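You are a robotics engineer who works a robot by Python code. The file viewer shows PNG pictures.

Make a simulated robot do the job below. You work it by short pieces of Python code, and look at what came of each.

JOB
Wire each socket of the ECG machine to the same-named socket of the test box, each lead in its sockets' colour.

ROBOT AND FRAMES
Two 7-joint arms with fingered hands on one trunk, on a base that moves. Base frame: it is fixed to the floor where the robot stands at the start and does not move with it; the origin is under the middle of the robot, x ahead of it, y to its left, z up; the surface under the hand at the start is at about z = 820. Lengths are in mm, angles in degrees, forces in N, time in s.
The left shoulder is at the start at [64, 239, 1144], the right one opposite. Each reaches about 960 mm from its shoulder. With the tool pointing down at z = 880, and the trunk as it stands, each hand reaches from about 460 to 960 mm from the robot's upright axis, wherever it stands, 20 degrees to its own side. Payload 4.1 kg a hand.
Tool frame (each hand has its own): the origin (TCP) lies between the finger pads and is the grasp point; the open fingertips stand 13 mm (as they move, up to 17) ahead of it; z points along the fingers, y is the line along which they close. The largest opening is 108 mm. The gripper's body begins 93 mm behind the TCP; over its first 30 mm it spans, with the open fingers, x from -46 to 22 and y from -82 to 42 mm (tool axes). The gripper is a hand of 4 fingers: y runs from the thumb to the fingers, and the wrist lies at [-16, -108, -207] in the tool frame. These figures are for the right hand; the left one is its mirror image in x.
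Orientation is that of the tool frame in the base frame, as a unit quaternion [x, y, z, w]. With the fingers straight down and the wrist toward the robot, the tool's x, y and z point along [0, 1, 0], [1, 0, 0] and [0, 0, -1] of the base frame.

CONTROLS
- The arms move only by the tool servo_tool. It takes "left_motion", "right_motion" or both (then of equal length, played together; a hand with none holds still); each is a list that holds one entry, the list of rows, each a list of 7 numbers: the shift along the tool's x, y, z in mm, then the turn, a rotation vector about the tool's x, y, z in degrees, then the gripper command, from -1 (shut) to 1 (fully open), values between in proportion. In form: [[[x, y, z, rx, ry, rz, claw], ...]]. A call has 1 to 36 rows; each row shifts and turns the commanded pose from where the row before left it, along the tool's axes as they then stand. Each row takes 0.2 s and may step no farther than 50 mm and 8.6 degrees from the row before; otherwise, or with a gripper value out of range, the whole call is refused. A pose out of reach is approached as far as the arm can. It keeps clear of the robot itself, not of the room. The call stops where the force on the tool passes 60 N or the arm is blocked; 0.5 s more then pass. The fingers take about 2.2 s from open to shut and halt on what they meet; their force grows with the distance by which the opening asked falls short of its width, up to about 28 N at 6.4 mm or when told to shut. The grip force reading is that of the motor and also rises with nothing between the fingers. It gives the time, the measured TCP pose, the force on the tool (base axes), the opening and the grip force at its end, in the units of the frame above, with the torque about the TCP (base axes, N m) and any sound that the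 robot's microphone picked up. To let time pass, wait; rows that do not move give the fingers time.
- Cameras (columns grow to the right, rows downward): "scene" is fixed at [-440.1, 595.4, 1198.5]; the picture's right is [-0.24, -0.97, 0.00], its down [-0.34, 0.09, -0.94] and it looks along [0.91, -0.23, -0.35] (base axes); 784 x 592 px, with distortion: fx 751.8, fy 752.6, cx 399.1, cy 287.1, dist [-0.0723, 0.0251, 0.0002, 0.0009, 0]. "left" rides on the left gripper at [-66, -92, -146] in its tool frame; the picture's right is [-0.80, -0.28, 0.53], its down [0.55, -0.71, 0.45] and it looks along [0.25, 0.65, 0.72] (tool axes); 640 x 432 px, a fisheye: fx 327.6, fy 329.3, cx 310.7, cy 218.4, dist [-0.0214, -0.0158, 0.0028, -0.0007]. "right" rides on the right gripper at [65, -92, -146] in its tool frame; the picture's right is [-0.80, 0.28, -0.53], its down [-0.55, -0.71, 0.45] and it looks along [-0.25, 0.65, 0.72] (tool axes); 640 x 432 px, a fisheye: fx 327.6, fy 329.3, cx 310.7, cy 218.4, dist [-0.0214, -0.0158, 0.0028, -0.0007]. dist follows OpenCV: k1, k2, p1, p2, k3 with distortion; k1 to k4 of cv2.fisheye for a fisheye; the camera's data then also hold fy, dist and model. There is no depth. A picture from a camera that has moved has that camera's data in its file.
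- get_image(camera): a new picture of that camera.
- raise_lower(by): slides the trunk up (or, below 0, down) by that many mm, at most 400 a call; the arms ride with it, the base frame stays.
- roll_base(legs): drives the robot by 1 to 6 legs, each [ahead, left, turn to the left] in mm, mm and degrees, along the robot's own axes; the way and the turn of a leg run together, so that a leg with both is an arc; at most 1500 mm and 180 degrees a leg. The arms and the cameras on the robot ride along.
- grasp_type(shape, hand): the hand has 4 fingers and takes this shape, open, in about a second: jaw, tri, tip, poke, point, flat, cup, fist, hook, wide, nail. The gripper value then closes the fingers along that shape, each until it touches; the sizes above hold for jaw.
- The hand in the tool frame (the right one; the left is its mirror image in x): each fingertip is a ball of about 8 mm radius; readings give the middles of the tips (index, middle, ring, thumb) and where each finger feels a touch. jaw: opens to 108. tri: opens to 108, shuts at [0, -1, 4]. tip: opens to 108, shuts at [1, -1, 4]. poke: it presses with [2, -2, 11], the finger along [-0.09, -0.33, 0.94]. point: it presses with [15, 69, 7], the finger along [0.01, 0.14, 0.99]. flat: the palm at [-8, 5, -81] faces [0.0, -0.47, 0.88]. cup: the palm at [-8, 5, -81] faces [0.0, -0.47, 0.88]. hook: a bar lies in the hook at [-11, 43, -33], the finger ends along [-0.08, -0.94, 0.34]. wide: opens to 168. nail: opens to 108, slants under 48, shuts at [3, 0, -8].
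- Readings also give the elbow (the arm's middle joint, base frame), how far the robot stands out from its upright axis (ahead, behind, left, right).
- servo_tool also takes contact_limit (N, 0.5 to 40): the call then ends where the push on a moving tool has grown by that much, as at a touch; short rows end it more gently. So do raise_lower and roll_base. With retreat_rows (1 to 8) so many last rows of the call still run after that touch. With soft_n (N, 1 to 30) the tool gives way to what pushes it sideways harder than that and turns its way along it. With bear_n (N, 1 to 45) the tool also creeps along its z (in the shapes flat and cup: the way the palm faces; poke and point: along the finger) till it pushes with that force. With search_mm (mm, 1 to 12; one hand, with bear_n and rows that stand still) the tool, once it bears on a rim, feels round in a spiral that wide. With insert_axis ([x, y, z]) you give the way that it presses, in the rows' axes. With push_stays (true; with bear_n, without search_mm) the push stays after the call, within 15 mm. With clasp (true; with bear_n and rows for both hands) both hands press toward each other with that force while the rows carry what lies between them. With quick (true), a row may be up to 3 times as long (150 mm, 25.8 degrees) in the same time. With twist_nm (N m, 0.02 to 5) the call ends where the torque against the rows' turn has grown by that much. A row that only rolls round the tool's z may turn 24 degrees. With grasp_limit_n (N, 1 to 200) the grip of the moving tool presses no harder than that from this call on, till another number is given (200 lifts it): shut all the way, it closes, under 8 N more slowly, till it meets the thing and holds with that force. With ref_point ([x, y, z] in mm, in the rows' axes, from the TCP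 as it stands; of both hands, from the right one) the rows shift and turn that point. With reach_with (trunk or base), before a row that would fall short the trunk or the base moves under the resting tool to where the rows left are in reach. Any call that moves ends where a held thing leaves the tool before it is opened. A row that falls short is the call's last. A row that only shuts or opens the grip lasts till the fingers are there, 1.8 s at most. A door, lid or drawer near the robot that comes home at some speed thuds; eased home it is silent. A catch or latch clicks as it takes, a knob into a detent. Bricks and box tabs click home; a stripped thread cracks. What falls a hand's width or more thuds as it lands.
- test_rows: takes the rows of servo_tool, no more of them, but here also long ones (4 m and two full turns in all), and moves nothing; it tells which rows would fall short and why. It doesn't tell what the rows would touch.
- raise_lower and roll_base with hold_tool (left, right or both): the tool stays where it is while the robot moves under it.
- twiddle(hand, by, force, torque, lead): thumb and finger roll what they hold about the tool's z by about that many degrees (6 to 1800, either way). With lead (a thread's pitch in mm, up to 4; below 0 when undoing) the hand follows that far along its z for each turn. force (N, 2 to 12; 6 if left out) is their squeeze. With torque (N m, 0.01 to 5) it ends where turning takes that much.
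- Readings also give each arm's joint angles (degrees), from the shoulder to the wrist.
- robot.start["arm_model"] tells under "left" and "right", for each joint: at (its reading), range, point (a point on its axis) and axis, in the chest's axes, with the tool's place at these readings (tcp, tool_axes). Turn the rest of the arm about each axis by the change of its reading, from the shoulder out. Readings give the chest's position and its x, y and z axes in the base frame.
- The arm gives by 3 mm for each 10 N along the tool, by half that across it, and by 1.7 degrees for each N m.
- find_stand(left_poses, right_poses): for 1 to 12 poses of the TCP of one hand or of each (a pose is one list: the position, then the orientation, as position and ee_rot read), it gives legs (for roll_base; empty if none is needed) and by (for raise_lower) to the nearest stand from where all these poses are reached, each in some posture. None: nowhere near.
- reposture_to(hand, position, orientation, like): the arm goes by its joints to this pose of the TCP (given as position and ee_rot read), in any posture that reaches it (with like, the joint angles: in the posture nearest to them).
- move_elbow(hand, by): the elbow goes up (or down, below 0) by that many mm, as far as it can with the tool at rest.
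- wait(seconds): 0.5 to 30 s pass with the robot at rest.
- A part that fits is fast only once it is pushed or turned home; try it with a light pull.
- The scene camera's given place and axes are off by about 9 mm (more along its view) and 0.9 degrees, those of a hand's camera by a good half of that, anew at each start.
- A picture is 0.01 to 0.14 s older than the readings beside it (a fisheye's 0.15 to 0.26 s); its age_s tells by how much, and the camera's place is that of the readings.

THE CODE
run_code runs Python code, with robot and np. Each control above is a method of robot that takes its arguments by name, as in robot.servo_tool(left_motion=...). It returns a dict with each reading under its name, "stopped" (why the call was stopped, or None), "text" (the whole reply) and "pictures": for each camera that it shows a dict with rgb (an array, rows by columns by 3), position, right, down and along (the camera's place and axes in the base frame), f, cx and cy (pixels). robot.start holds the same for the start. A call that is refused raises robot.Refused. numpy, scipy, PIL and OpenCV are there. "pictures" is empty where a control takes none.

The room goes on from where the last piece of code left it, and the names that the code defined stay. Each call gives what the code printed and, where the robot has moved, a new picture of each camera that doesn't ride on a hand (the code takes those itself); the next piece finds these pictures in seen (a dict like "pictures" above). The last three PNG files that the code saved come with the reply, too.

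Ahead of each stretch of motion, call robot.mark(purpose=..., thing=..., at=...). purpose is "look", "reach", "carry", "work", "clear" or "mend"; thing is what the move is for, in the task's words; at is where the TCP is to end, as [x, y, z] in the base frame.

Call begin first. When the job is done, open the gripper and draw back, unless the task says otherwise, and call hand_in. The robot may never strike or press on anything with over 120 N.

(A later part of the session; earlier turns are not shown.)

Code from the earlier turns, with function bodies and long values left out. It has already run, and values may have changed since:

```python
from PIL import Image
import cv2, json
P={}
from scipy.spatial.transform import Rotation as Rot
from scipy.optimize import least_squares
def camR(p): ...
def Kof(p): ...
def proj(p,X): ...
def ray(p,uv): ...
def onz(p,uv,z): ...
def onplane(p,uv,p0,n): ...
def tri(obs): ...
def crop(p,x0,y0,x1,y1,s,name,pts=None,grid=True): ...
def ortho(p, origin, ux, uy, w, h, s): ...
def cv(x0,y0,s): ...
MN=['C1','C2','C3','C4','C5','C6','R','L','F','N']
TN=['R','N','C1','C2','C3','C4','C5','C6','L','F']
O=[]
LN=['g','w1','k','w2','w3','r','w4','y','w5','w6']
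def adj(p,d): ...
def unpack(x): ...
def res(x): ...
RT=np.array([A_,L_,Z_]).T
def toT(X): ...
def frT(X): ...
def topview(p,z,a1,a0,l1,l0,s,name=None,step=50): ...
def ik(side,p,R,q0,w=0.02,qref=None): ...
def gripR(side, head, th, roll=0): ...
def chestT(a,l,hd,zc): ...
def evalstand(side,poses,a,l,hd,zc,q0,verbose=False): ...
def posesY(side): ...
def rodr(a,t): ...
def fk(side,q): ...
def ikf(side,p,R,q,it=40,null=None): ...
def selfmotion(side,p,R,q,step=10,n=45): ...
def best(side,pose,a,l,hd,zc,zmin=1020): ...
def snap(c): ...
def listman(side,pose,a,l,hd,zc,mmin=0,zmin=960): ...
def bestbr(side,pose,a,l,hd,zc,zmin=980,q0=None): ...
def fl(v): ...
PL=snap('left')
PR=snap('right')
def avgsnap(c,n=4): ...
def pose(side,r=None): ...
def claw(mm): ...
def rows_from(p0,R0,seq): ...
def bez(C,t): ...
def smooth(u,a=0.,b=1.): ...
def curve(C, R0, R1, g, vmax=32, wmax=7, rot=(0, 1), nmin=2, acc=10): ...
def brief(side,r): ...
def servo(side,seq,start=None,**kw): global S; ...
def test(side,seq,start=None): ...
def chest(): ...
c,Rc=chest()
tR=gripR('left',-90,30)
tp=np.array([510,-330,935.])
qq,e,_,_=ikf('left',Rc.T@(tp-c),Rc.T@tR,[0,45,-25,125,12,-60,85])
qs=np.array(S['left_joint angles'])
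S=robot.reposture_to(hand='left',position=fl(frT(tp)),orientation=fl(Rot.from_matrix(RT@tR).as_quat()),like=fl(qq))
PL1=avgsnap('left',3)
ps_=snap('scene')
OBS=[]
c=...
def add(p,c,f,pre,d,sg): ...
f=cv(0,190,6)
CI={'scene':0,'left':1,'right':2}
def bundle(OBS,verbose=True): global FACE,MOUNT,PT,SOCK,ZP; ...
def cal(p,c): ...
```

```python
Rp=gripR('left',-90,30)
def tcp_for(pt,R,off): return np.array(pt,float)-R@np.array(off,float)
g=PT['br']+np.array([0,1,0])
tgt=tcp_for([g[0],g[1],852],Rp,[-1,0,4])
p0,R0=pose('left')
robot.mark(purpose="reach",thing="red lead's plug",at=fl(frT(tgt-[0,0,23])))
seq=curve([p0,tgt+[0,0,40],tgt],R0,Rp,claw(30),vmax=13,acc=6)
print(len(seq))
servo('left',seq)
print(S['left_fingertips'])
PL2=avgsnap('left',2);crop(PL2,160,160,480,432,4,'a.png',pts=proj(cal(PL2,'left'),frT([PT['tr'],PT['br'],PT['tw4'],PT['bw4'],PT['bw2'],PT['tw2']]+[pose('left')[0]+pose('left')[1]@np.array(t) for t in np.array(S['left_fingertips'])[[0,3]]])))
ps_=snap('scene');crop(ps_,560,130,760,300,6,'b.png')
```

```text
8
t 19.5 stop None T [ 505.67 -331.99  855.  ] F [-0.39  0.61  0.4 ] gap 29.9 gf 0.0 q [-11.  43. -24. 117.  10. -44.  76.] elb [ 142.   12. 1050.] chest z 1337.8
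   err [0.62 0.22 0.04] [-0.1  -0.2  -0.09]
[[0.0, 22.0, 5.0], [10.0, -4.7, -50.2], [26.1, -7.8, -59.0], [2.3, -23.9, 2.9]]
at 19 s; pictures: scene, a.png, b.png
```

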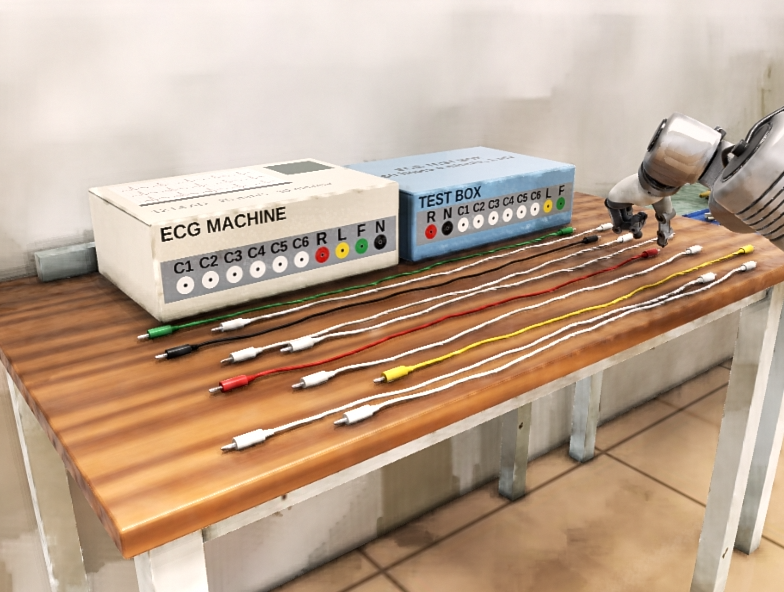

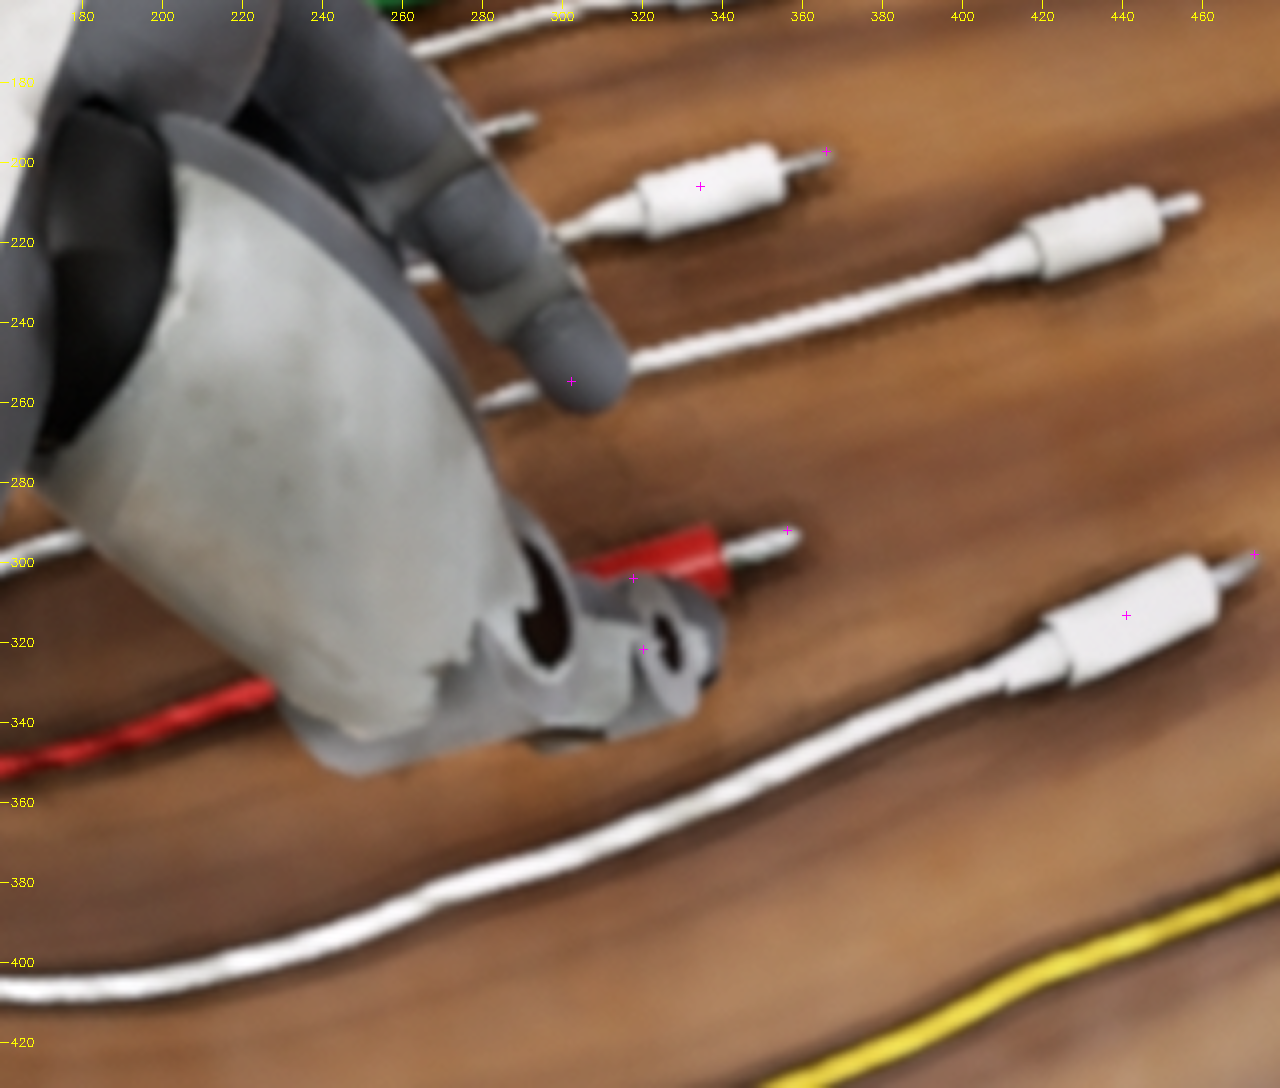

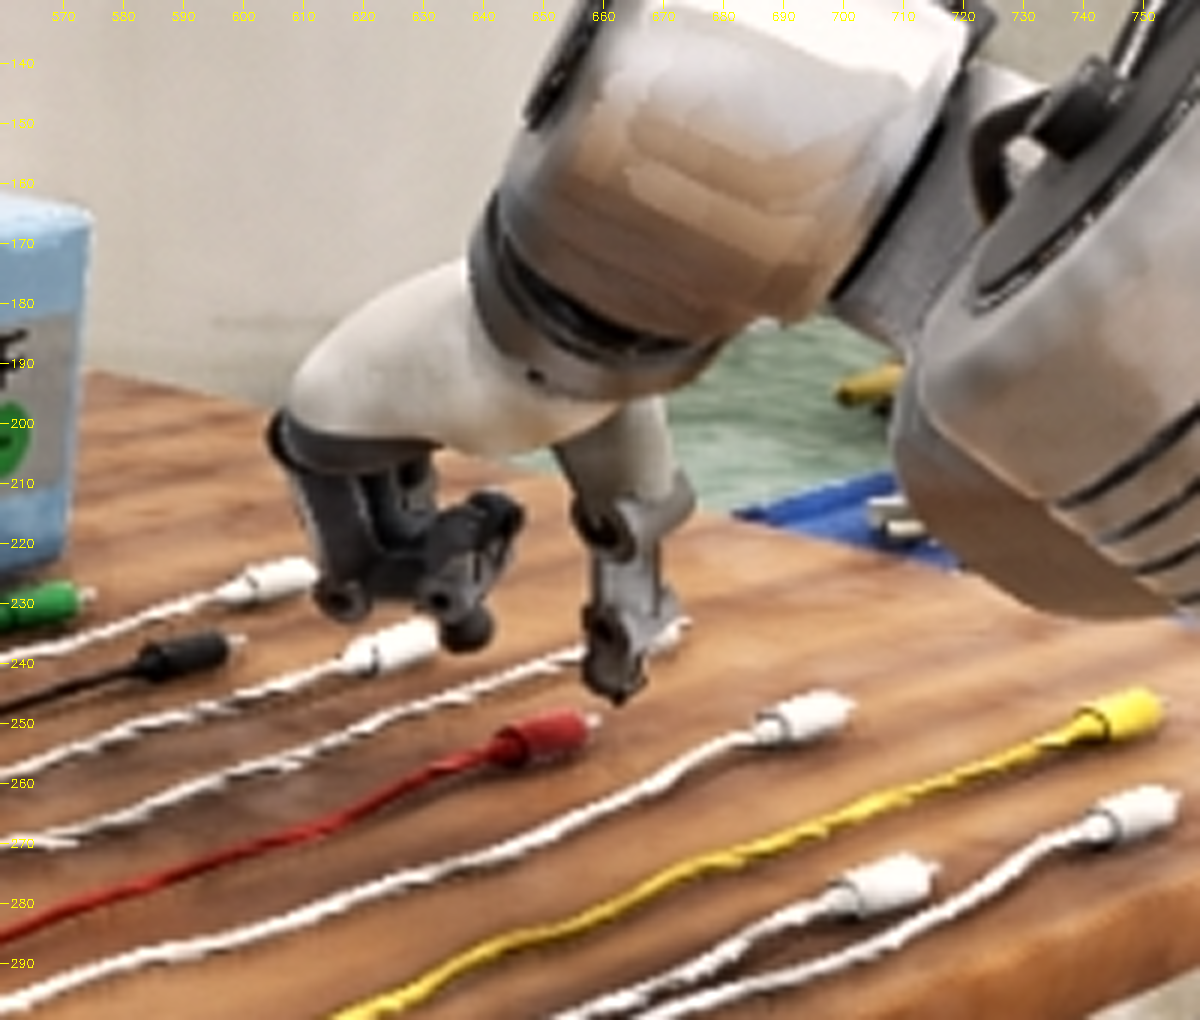

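```python
f=cv(160,160,4)
add(PL2,'left',f,'b',dict(w2=(712,192),w3=(1094,233),w4=(1131,620)),.5)
add(PL2,'left',f,'t',dict(w2=(836,158),w3=(1200,201),k=(537,118),r=(802,535),w4=(1258,560)),.8)
bundle(OBS)
print(PT['br'],PT['tr'])
p0,R0=pose('left')
tgt=tcp_for([PT['br'][0],PT['tr'][1]+28.5,826],Rp,[0.5,-1,4])
print(tgt)
seq=[(p0+(tgt-p0)*np.array([min(1,2*u),min(1,2*u),u]),Rp,claw(27)) for u in np.linspace(0,1,9)[1:]]
servo('left',seq,contact_limit=2.5)
print(S['text'])
PL3=avgsnap('left',2);crop(PL3,220,200,420,360,6,'a.png')
ps_=snap('scene');crop(ps_,590,190,700,280,10,'b.png')
```

```text
0 scene 40 rms 0.21 own [-0. -0.  0.  0.  0. -0.]
1 right 17 rms 0.22 own [ 0.   -0.01  0.1   0.01  0.04 -0.01]
2 left 34 rms 0.27 own [-0.04  0.13 -0.04 -0.04 -0.01  0.06]
3 left 13 rms 0.6 own [ 0.35  0.16  0.04 -0.04  0.06 -0.04]
4 left 30 rms 0.46 own [ 0.05 -0.08  0.04  0.06  0.02 -0.  ]
5 right 23 rms 0.29 own [ 0.    0.02 -0.1  -0.01 -0.04  0.  ]
6 left 8 rms 0.32 own [-0.36 -0.2  -0.03  0.03 -0.07 -0.02]
cost 56.44346801354836 {'scene': array([ 7.16, -3.45, 19.43,  0.33,  0.52, -0.11]), 'left': array([ 0.34,  1.58,  1.81,  0.16,  0.13, -0.02]), 'right': array([ 0.36,  0.33, -0.93, -0.14,  0.07, -0.1 ])} {'M': array([704.3 , 218.02, 868.4 ,   0.15,  34.01]), 'T': array([ 700.82, -183.66,  868.03,   -0.04,   34.02])} 825.8540954615618
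sd [2.99 2.46 3.46 0.11 0.13 0.09 1.6  1.79 2.61 0.12 0.11 0.09 1.74 1.91 2.53 0.17 0.13 0.1  2.31 1.76 2.1  0.13 0.06 2.26 1.6  2.09 0.1  0.06 2.04]
[ 505.08 -337.28  825.85] [ 505.1  -363.65  825.85]
[ 506.08 -333.59  829.71]
t 21.6 stop stopped in row 8 (left hand): the force on the tool changed by as much as was asked; the commanded pose now lies on the row's line, as far along as the tool got T [ 507.32 -334.46  834.3 ] F [ 0.18 -0.84  1.3 ] gap 25.2 gf 0.1 q [-11.  41. -24. 114.   9. -42.  75.] elb [ 140.    4. 1041.] chest z 1337.2
   err [ 1.24 -0.87  4.59] [ 0.05 -0.23 -0.08]
time: 21.6
left_position: [598.7, -103.9, 834.3]
left_ee_rot: [0.53, 0.807, -0.14, 0.217]
left_ft_force: [0.5, -0.7, 1.3]
left_torque: [0.02, 0.02, 0.02]
left_finger_gap: 25.2
left_grasp_force: 0.1
left_shape: tip
left_fingertips: [[-0.4, 20.7, 3.6], [9.3, -3.9, -51.0], [27.4, -6.9, -60.0], [0.7, -22.4, 3.6]]
left_touch: [-, -, -, [8.5, -23.5, 12.1]]
left_joint angles: [-10.9, 40.9, -24.4, 113.9, 8.8, -42.0, 75.0]
left_elbow: [126.7, 59.4, 1041.1]
right_position: [713.4, -398.8, 1345.2]
right_ee_rot: [0.707, 0.707, -0.002, 0.0]
right_ft_force: [-0.5, -0.1, 0.2]
right_torque: [-0.02, -0.06, 0.02]
right_finger_gap: 107.7
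right_grasp_force: 0.0
right_shape: jaw
right_fingertips: [[9.7, 61.0, 4.5], [-9.6, 61.8, 4.0], [-27.7, 62.7, -0.1], [-6.9, -60.8, 1.3]]
right_joint angles: [98.7, 37.2, -54.6, 89.1, -112.2, 99.8, -112.8]
right_elbow: [551.8, -733.2, 1465.0]
left joints allow a turn about the tool's z of: [330.0, -90.0]
trunk travel left (down, up): [-844.0, 96.0]
robot x, y, heading: [101.5, -418.3, 0.1]
stands out: [696.0, 289.0, 565.0, 385.0]
chest position: [103.8, -419.2, 1337.2]
chest axes: [[1.0, -0.0003, -0.0033], [0.0003, 1.0, -0.0013], [0.0033, 0.0013, 1.0]]
stopped in row 8 (left hand): the force on the tool changed by as much as was asked; the commanded pose now lies on the row's line, as far along as the tool got
at 22 s; pictures: scene, a.png, b.png
```

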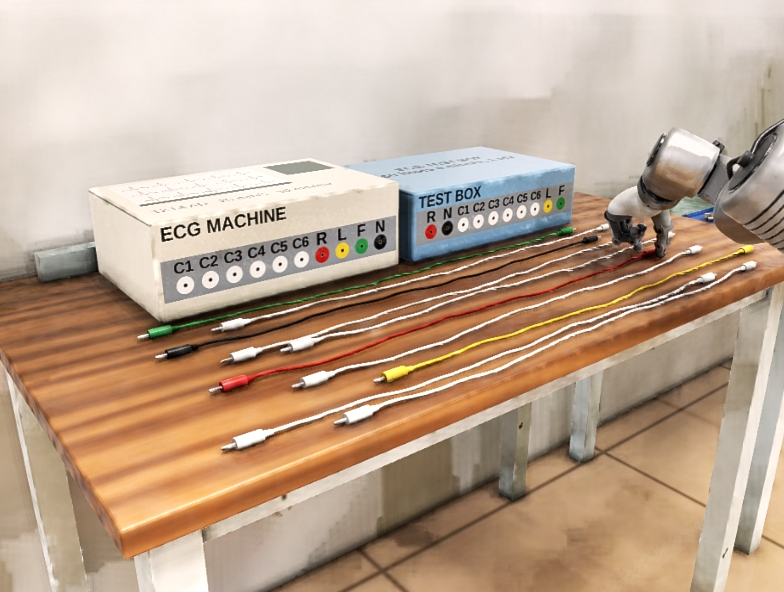

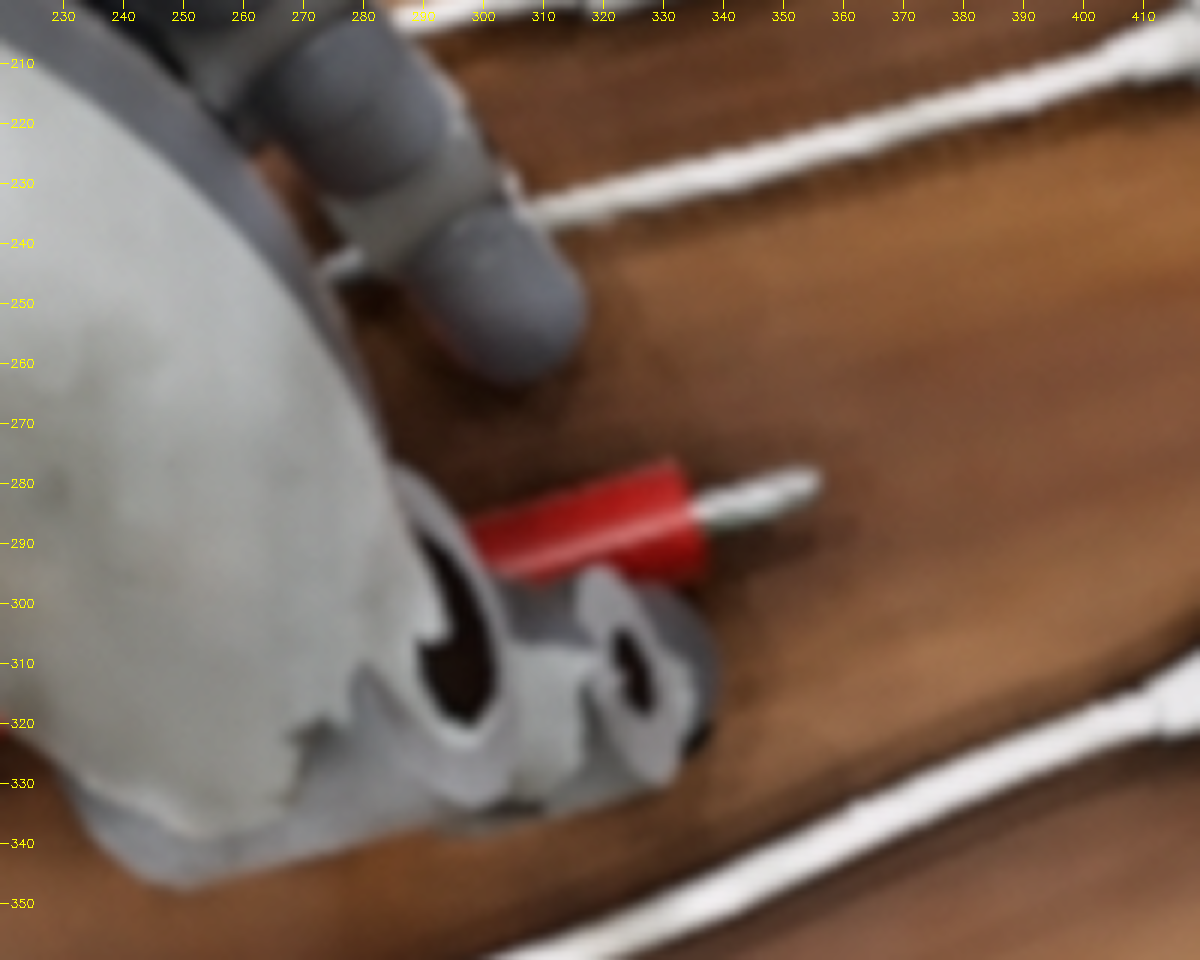

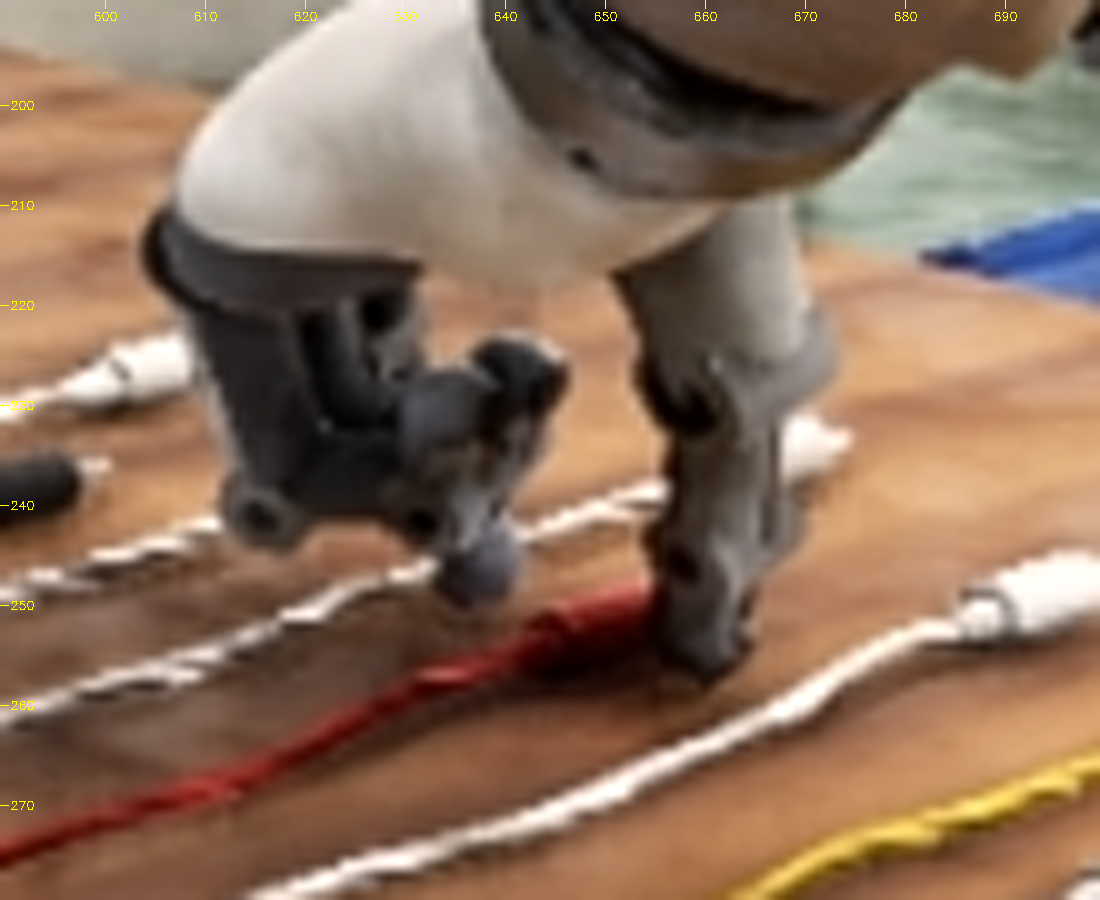

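```python
p0,R0=pose('left')
S=robot.servo_tool(left_motion=[[[0,0,0,0,0,0,-1.0]]])
print(S['text'][:600])
PL4=avgsnap('left',2);crop(PL4,220,200,420,360,6,'a.png')
ps_=snap('scene');crop(ps_,590,190,700,280,10,'b.png')
```

```text
time: 23.3
left_position: [598.0, -104.3, 837.3]
left_ee_rot: [0.53, 0.807, -0.138, 0.219]
left_ft_force: [0.7, 0.1, 7.0]
left_mean force: [0.09, -0.07, 2.11]
left_torque: [-0.01, -0.01, -0.07]
left_finger_gap: 5.8
left_grasp_force: 25.5
left_shape: tip
left_fingertips: [[-2.6, 5.0, 2.7], [9.0, -4.1, -57.3], [27.1, -7.8, -66.0], [-1.4, -5.5, 1.1]]
left_touch: [[1.3, 4.7, 9.5], -, -, [3.2, -3.7, 7.9]]
left_joint angles: [-10.9, 41.0, -24.3, 114.1, 8.7, -42.0, 75.0]
left_elbow: [126.7, 59.4, 1041.1]
right_position: [712.3, -398.8, 1346.2]
right_ee_rot: [0.707, 0.707, -0.002, 0.0]
right_ft_force:
at 23 s; pictures: scene, a.png, b.png
```

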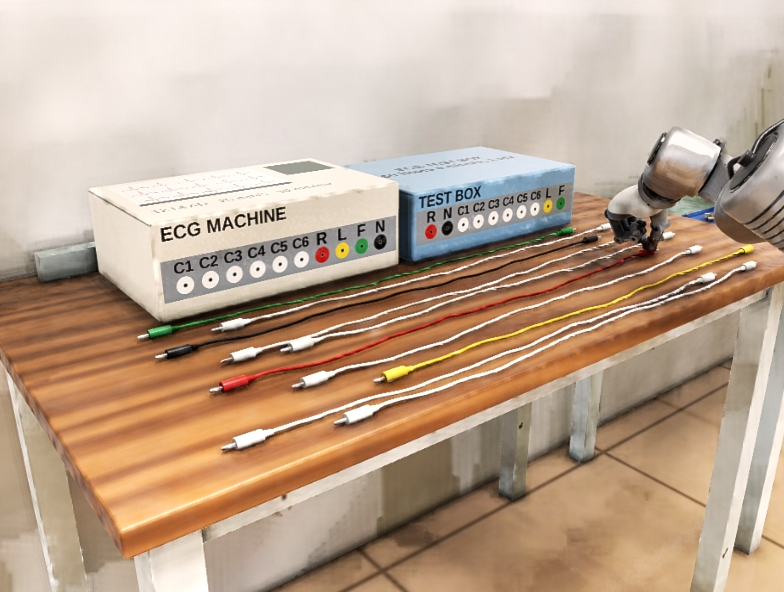

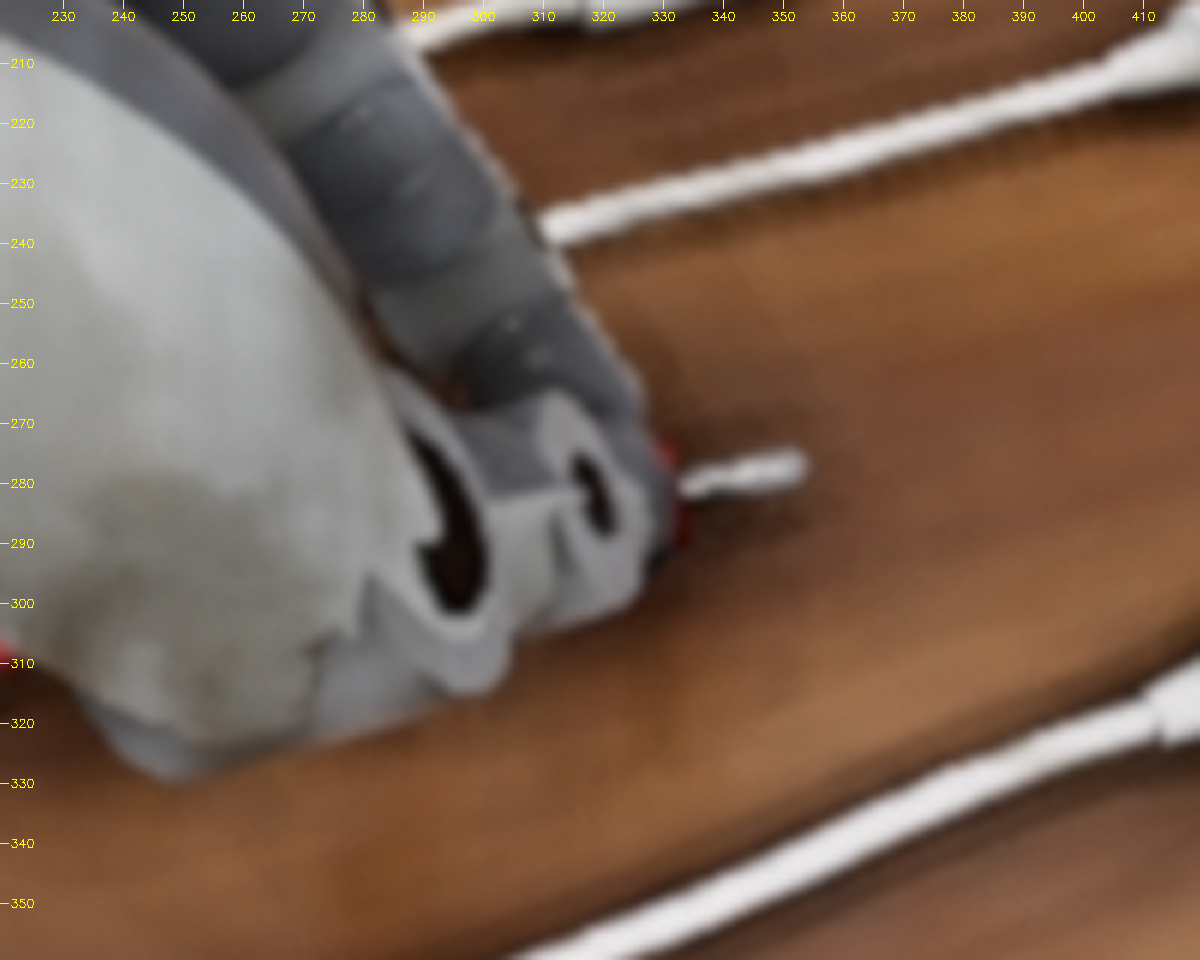

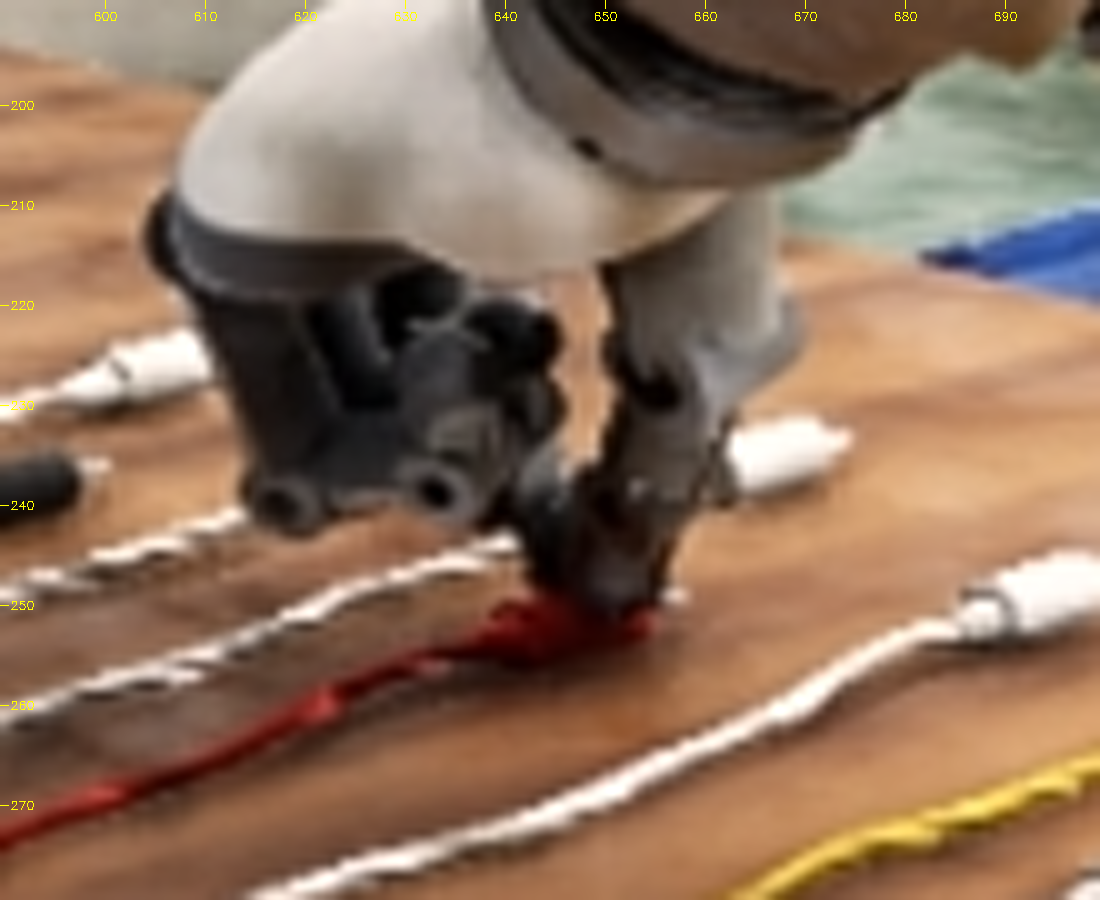

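```python
p0,R0=pose('left')
Rp=gripR('left',-90,15)
tgt=np.array([505.1,-330,856])
robot.mark(purpose="mend",thing="red lead's plug",at=fl(frT(tgt)))
seq=[(p0+[0,0,1.5],R0,claw(20)),(p0+[0,0,3],R0,claw(26))]+curve([p0+[0,0,3],tgt],R0,Rp,claw(48),vmax=8,wmax=5,acc=8)
servo('left',seq)
S=robot.grasp_type(shape='nail',hand='left');brief('left',S);print(S['left_fingertips'])
S=robot.servo_tool(left_motion=[[[0,0,0,0,0,0,claw(24)]]]);brief('left',S);print(S['left_fingertips'])
PL5=avgsnap('left',2);crop(PL5,180,160,420,380,5,'a.png')
ps_=avgsnap('scene',3);crop(ps_,590,160,710,280,9,'b.png')
```

```text
t 25.0 stop None T [ 503.74 -329.41  853.6 ] F [ 0.1  -0.26  0.4 ] gap 45.2 gf 0.1 q [ -6.  42. -29. 120.   4. -63.  74.] elb [ 171.   -4. 1044.] chest z 1337.1
   err [-1.36  0.59 -2.4 ] [-0.04  0.35  0.27]
t 25.9 stop None T [ 504.02 -329.53  853.6 ] F [ 0.04 -0.67  0.3 ] gap 100.6 gf 0.0 q [ -6.  42. -29. 120.   4. -63.  74.] elb [ 175.   -3. 1045.] chest z 1337.1
[[-0.1, 61.0, 3.3], [9.0, -3.9, -51.4], [27.1, -7.3, -59.8], [7.1, -61.4, 2.7]]
t 28.4 stop None T [ 504.02 -329.53  853.6 ] F [1.06 0.19 0.3 ] gap 25.2 gf 0.1 q [ -6.  42. -29. 120.   4. -63.  74.] elb [ 175.   -3. 1045.] chest z 1337.1
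[[-2.1, 20.1, -7.6], [9.0, -3.9, -51.4], [26.6, -7.5, -60.3], [0.1, -21.2, -9.6]]
at 28 s; pictures: scene, a.png, b.png
```

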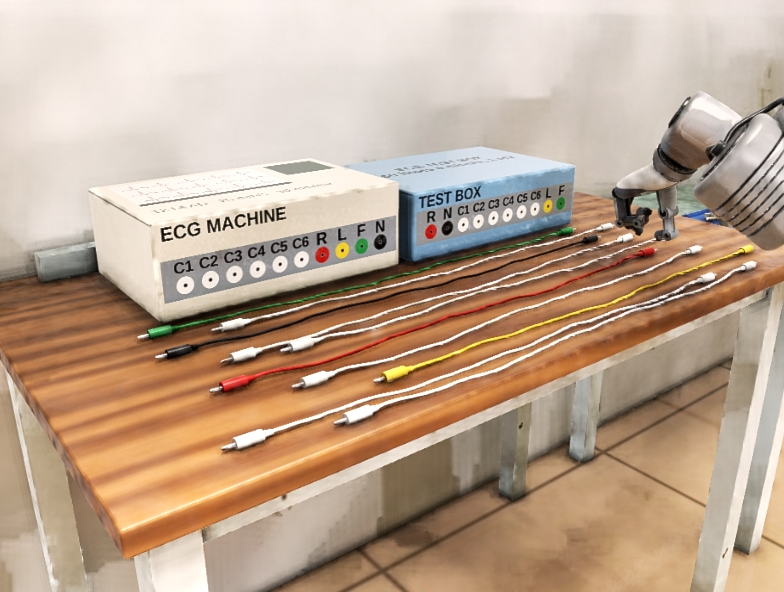

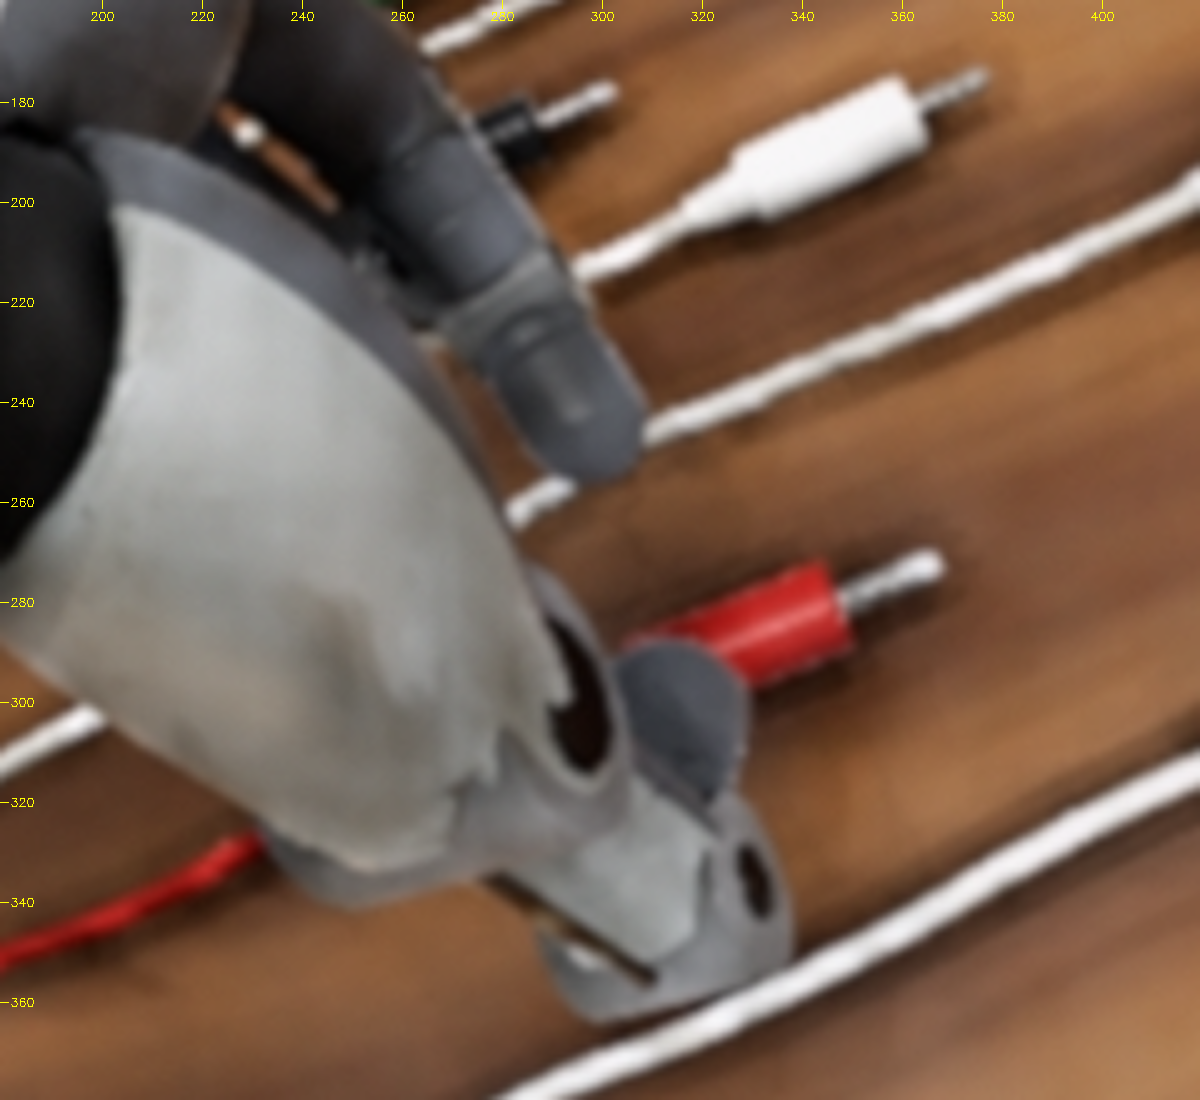

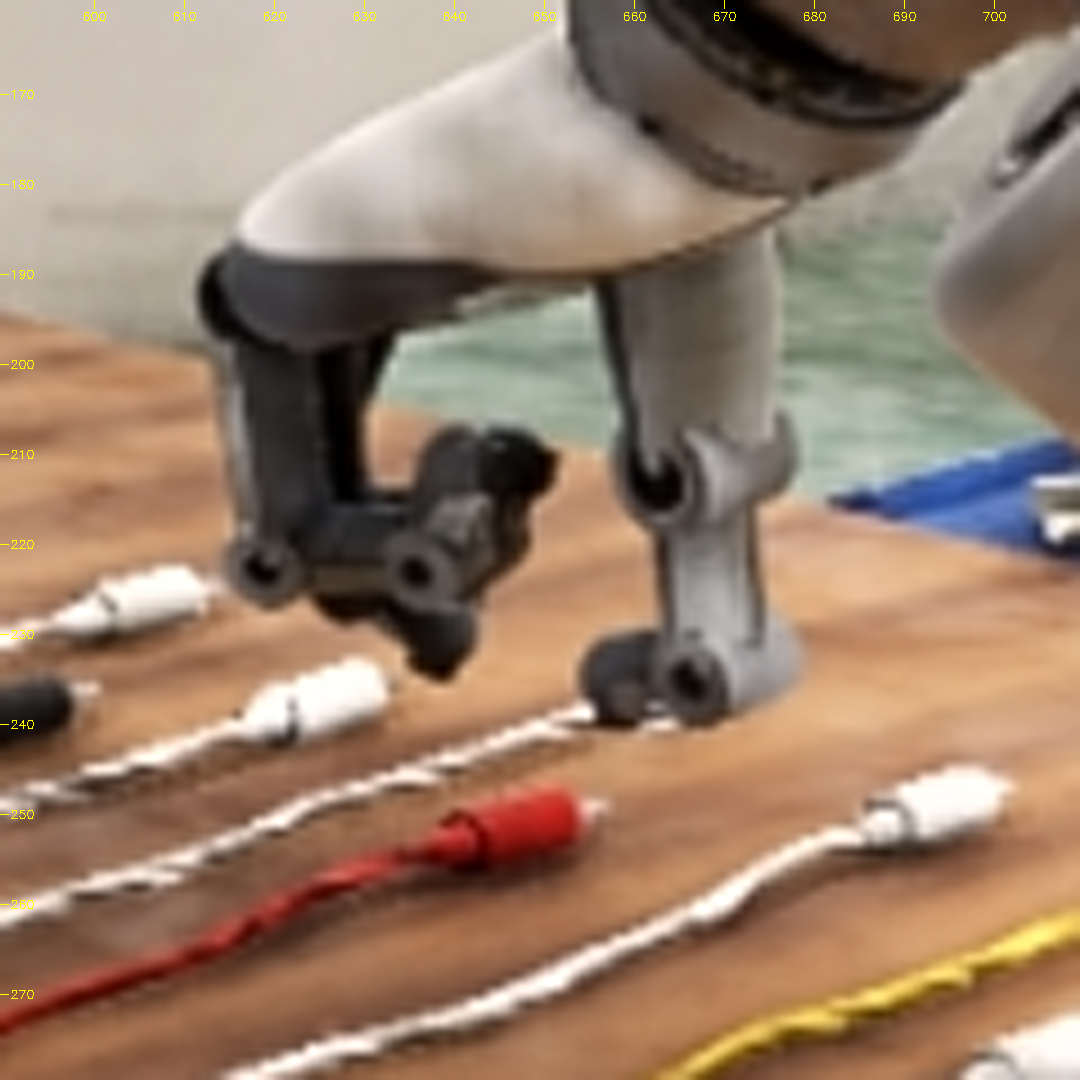

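```python
def tool_on_x(p,c,uv,x,ps=None):
    p0,R0=ps or pose('left')
    X=toT(onplane(cal(p,c),uv,frT(p0+R0[:,0]*x),frT(R0[:,0]))[0]);return R0.T@(X-p0)
fa=cv(180,160,5);fb=cv(590,160,9)
for nm,ua,ub in [('thumb IP',(757,880),(698,682)),('thumb MCP',(578,695),(658,490))]:
    for x in (8,10,12,14,18):print(nm,x,tool_on_x(PL5,'left',fa(*ua),-x),tool_on_x(ps_,'scene',fb(*ub),x))
for nm,ub,x in [('ring PIP',(263,570),36),('ring DIP',(415,572),36),('idx nail',(440,678),0),('idx low',(350,620),5),('thumb low',(625,722),3),('knuckle back',(197,295),-15),('knuckle back',(197,295),10)]:print(nm,tool_on_x(ps_,'scene',fb(*ub),x))
p0,R0=pose('left')
tips=[p0+R0@np.array(t) for t in S['left_fingertips']]
crop(ps_,590,160,710,280,9,'b.png',pts=proj(cal(ps_,'scene'),frT(tips)))
ims=[]
q=cal(ps_,'scene')
im=ortho(q,frT(p0+R0@np.array([0,80,-120])),-frT(R0[:,1]),frT(R0[:,2]),160,150,6).copy()
for y in range(-80,81,10):cv2.line(im,((80-y)*6,0),((80-y)*6,900),(0,255,255) if y==0 else (120,160,160),1)
for z in range(-120,31,10):cv2.line(im,(0,(z+120)*6),(960,(z+120)*6),(0,255,255) if z==0 else (120,160,160),1)
Image.fromarray(im).save('a.png')
```

```text
thumb IP 8 [ -8.   -40.16 -12.38] [  8.   -36.26 -14.71]
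thumb IP 10 [-10.   -42.02 -16.99] [ 10.   -37.64 -15.98]
thumb IP 12 [-12.   -43.88 -21.6 ] [ 12.   -39.02 -17.26]
thumb IP 14 [-14.   -45.74 -26.22] [ 14.   -40.4  -18.54]
thumb IP 18 [-18.   -49.46 -35.44] [ 18.   -43.16 -21.09]
thumb MCP 8 [ -8.   -26.79 -35.07] [  8.   -29.83 -50.36]
thumb MCP 10 [-10.   -29.12 -38.88] [ 10.   -31.23 -51.56]
thumb MCP 12 [-12.   -31.45 -42.7 ] [ 12.   -32.62 -52.76]
thumb MCP 14 [-14.   -33.78 -46.51] [ 14.   -34.02 -53.96]
thumb MCP 18 [-18.   -38.44 -54.15] [ 18.   -36.81 -56.36]
ring PIP [ 36.    33.02 -33.13]
ring DIP [ 36.     0.51 -40.27]
idx nail [-0.   23.64  3.03]
idx low [ 5.   38.85 -7.49]
thumb low [  3.   -17.47   0.28]
knuckle back [-15.    83.72 -55.2 ]
knuckle back [ 10.    63.65 -69.68]
at 28 s; pictures: b.png, a.png
```

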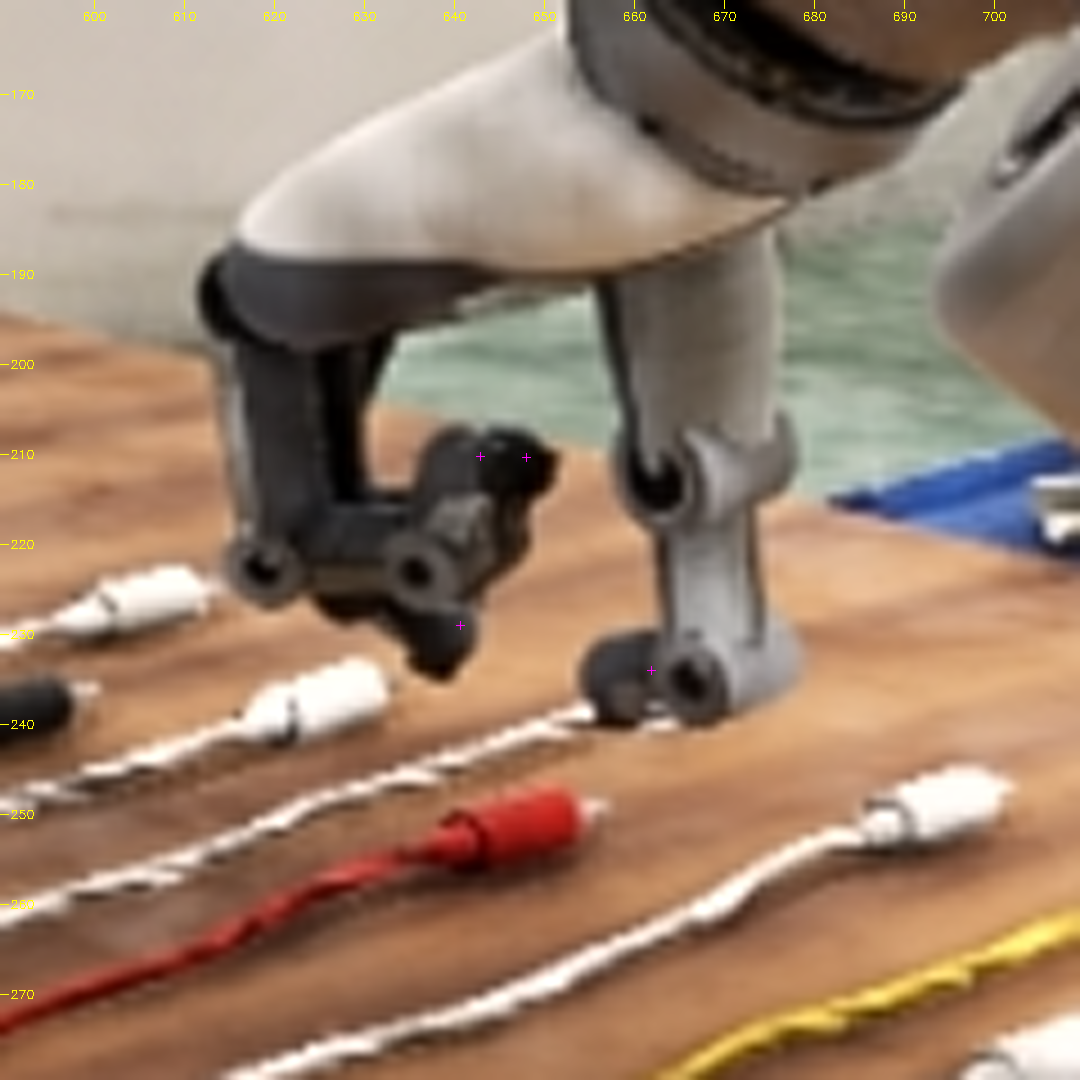

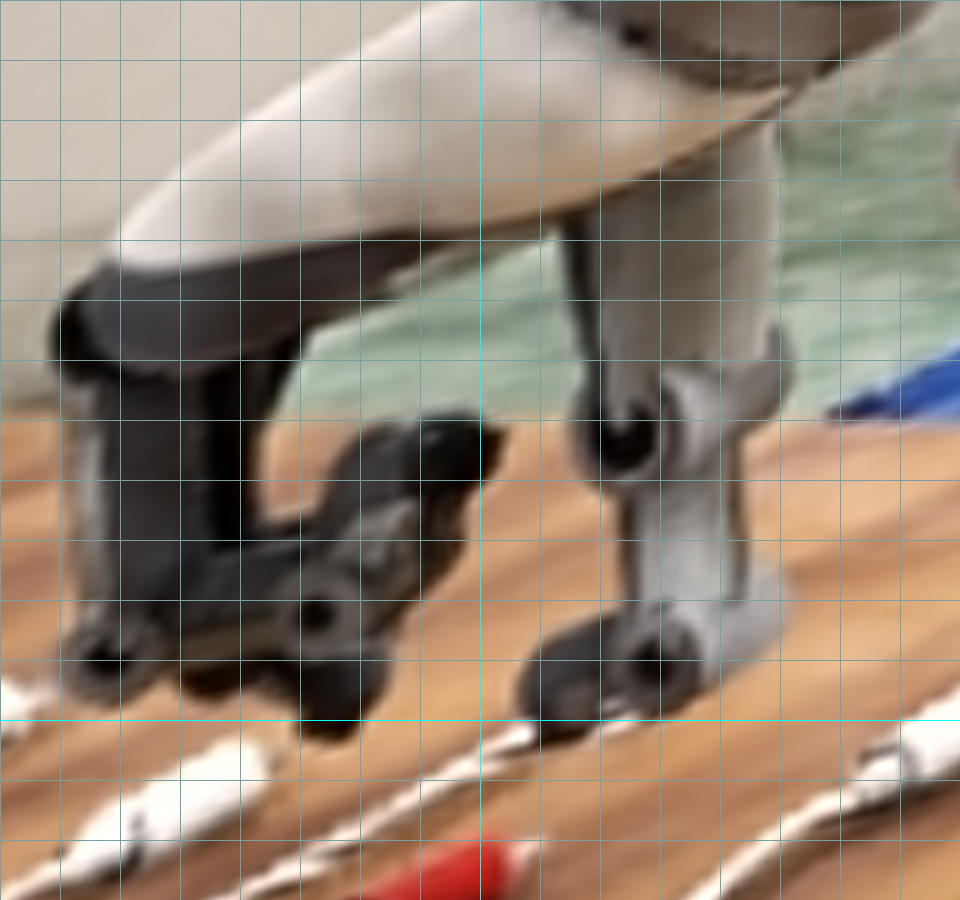

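```python
ZP=826.0
def gp(p,c,uv,z=826.0): return toT(onz(cal(p,c),uv,z)[0])
tip=gp(PL5,'left',fa(944,564));fr=gp(PL5,'left',fa(835,605));print(tip,fr,np.degrees(np.arctan2(*(tip-fr)[[1,0]])))
d=np.array([0,-1.,0])
g=tip-d*(14+18)
Rp=gripR('left',-90,15)
tgt=tcp_for([g[0],g[1],820+4],Rp,[-1.5,-0.5,1]);print(tgt)
robot.mark(purpose="reach",thing="red lead's plug",at=fl(frT(tgt)))
p0,R0=pose('left')
seq=curve([p0,tgt+[0,0,15],tgt+[0,0,1]],R0,Rp,claw(24),vmax=8,acc=4)
servo('left',seq)
p0,R0=pose('left');dn=fl(R0.T@np.array([0,0,-1.]))
S=robot.servo_tool(left_motion=[[[0,0,0,0,0,0,claw(24)]]*3],bear_n=3,insert_axis=dn);brief('left',S);print(S['left_fingertips'],S.get('left_touch'))
PL6=avgsnap('left',2);crop(PL6,220,200,420,360,6,'a.png')
ps_=avgsnap('scene',3);crop(ps_,590,190,700,280,10,'b.png')
```

```text
[ 508.25 -363.64  826.  ] [ 509.32 -348.99  826.  ] -94.20292629655391
[ 508.75 -329.93  824.58]
t 29.7 stop None T [ 508.3  -330.96  825.7 ] F [ 0.34 -0.47  0.3 ] gap 25.5 gf 0.1 q [ -6.  40. -30. 115.   1. -59.  74.] elb [ 163.  -15. 1034.] chest z 1337.1
   err [-0.44 -1.02  0.12] [ 0.24 -0.31  0.1 ]
t 30.8 stop None T [ 510.33 -332.06  820.8 ] F [-0.16  0.39  0.9 ] gap 25.5 gf 0.1 q [ -6.  40. -30. 114.   1. -58.  74.] elb [ 164.  -17. 1031.] chest z 1337.1
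[[-2.1, 20.1, -7.6], [8.8, -4.6, -49.8], [26.9, -6.7, -60.6], [0.1, -21.2, -9.6]] None
at 31 s; pictures: scene, a.png, b.png
```

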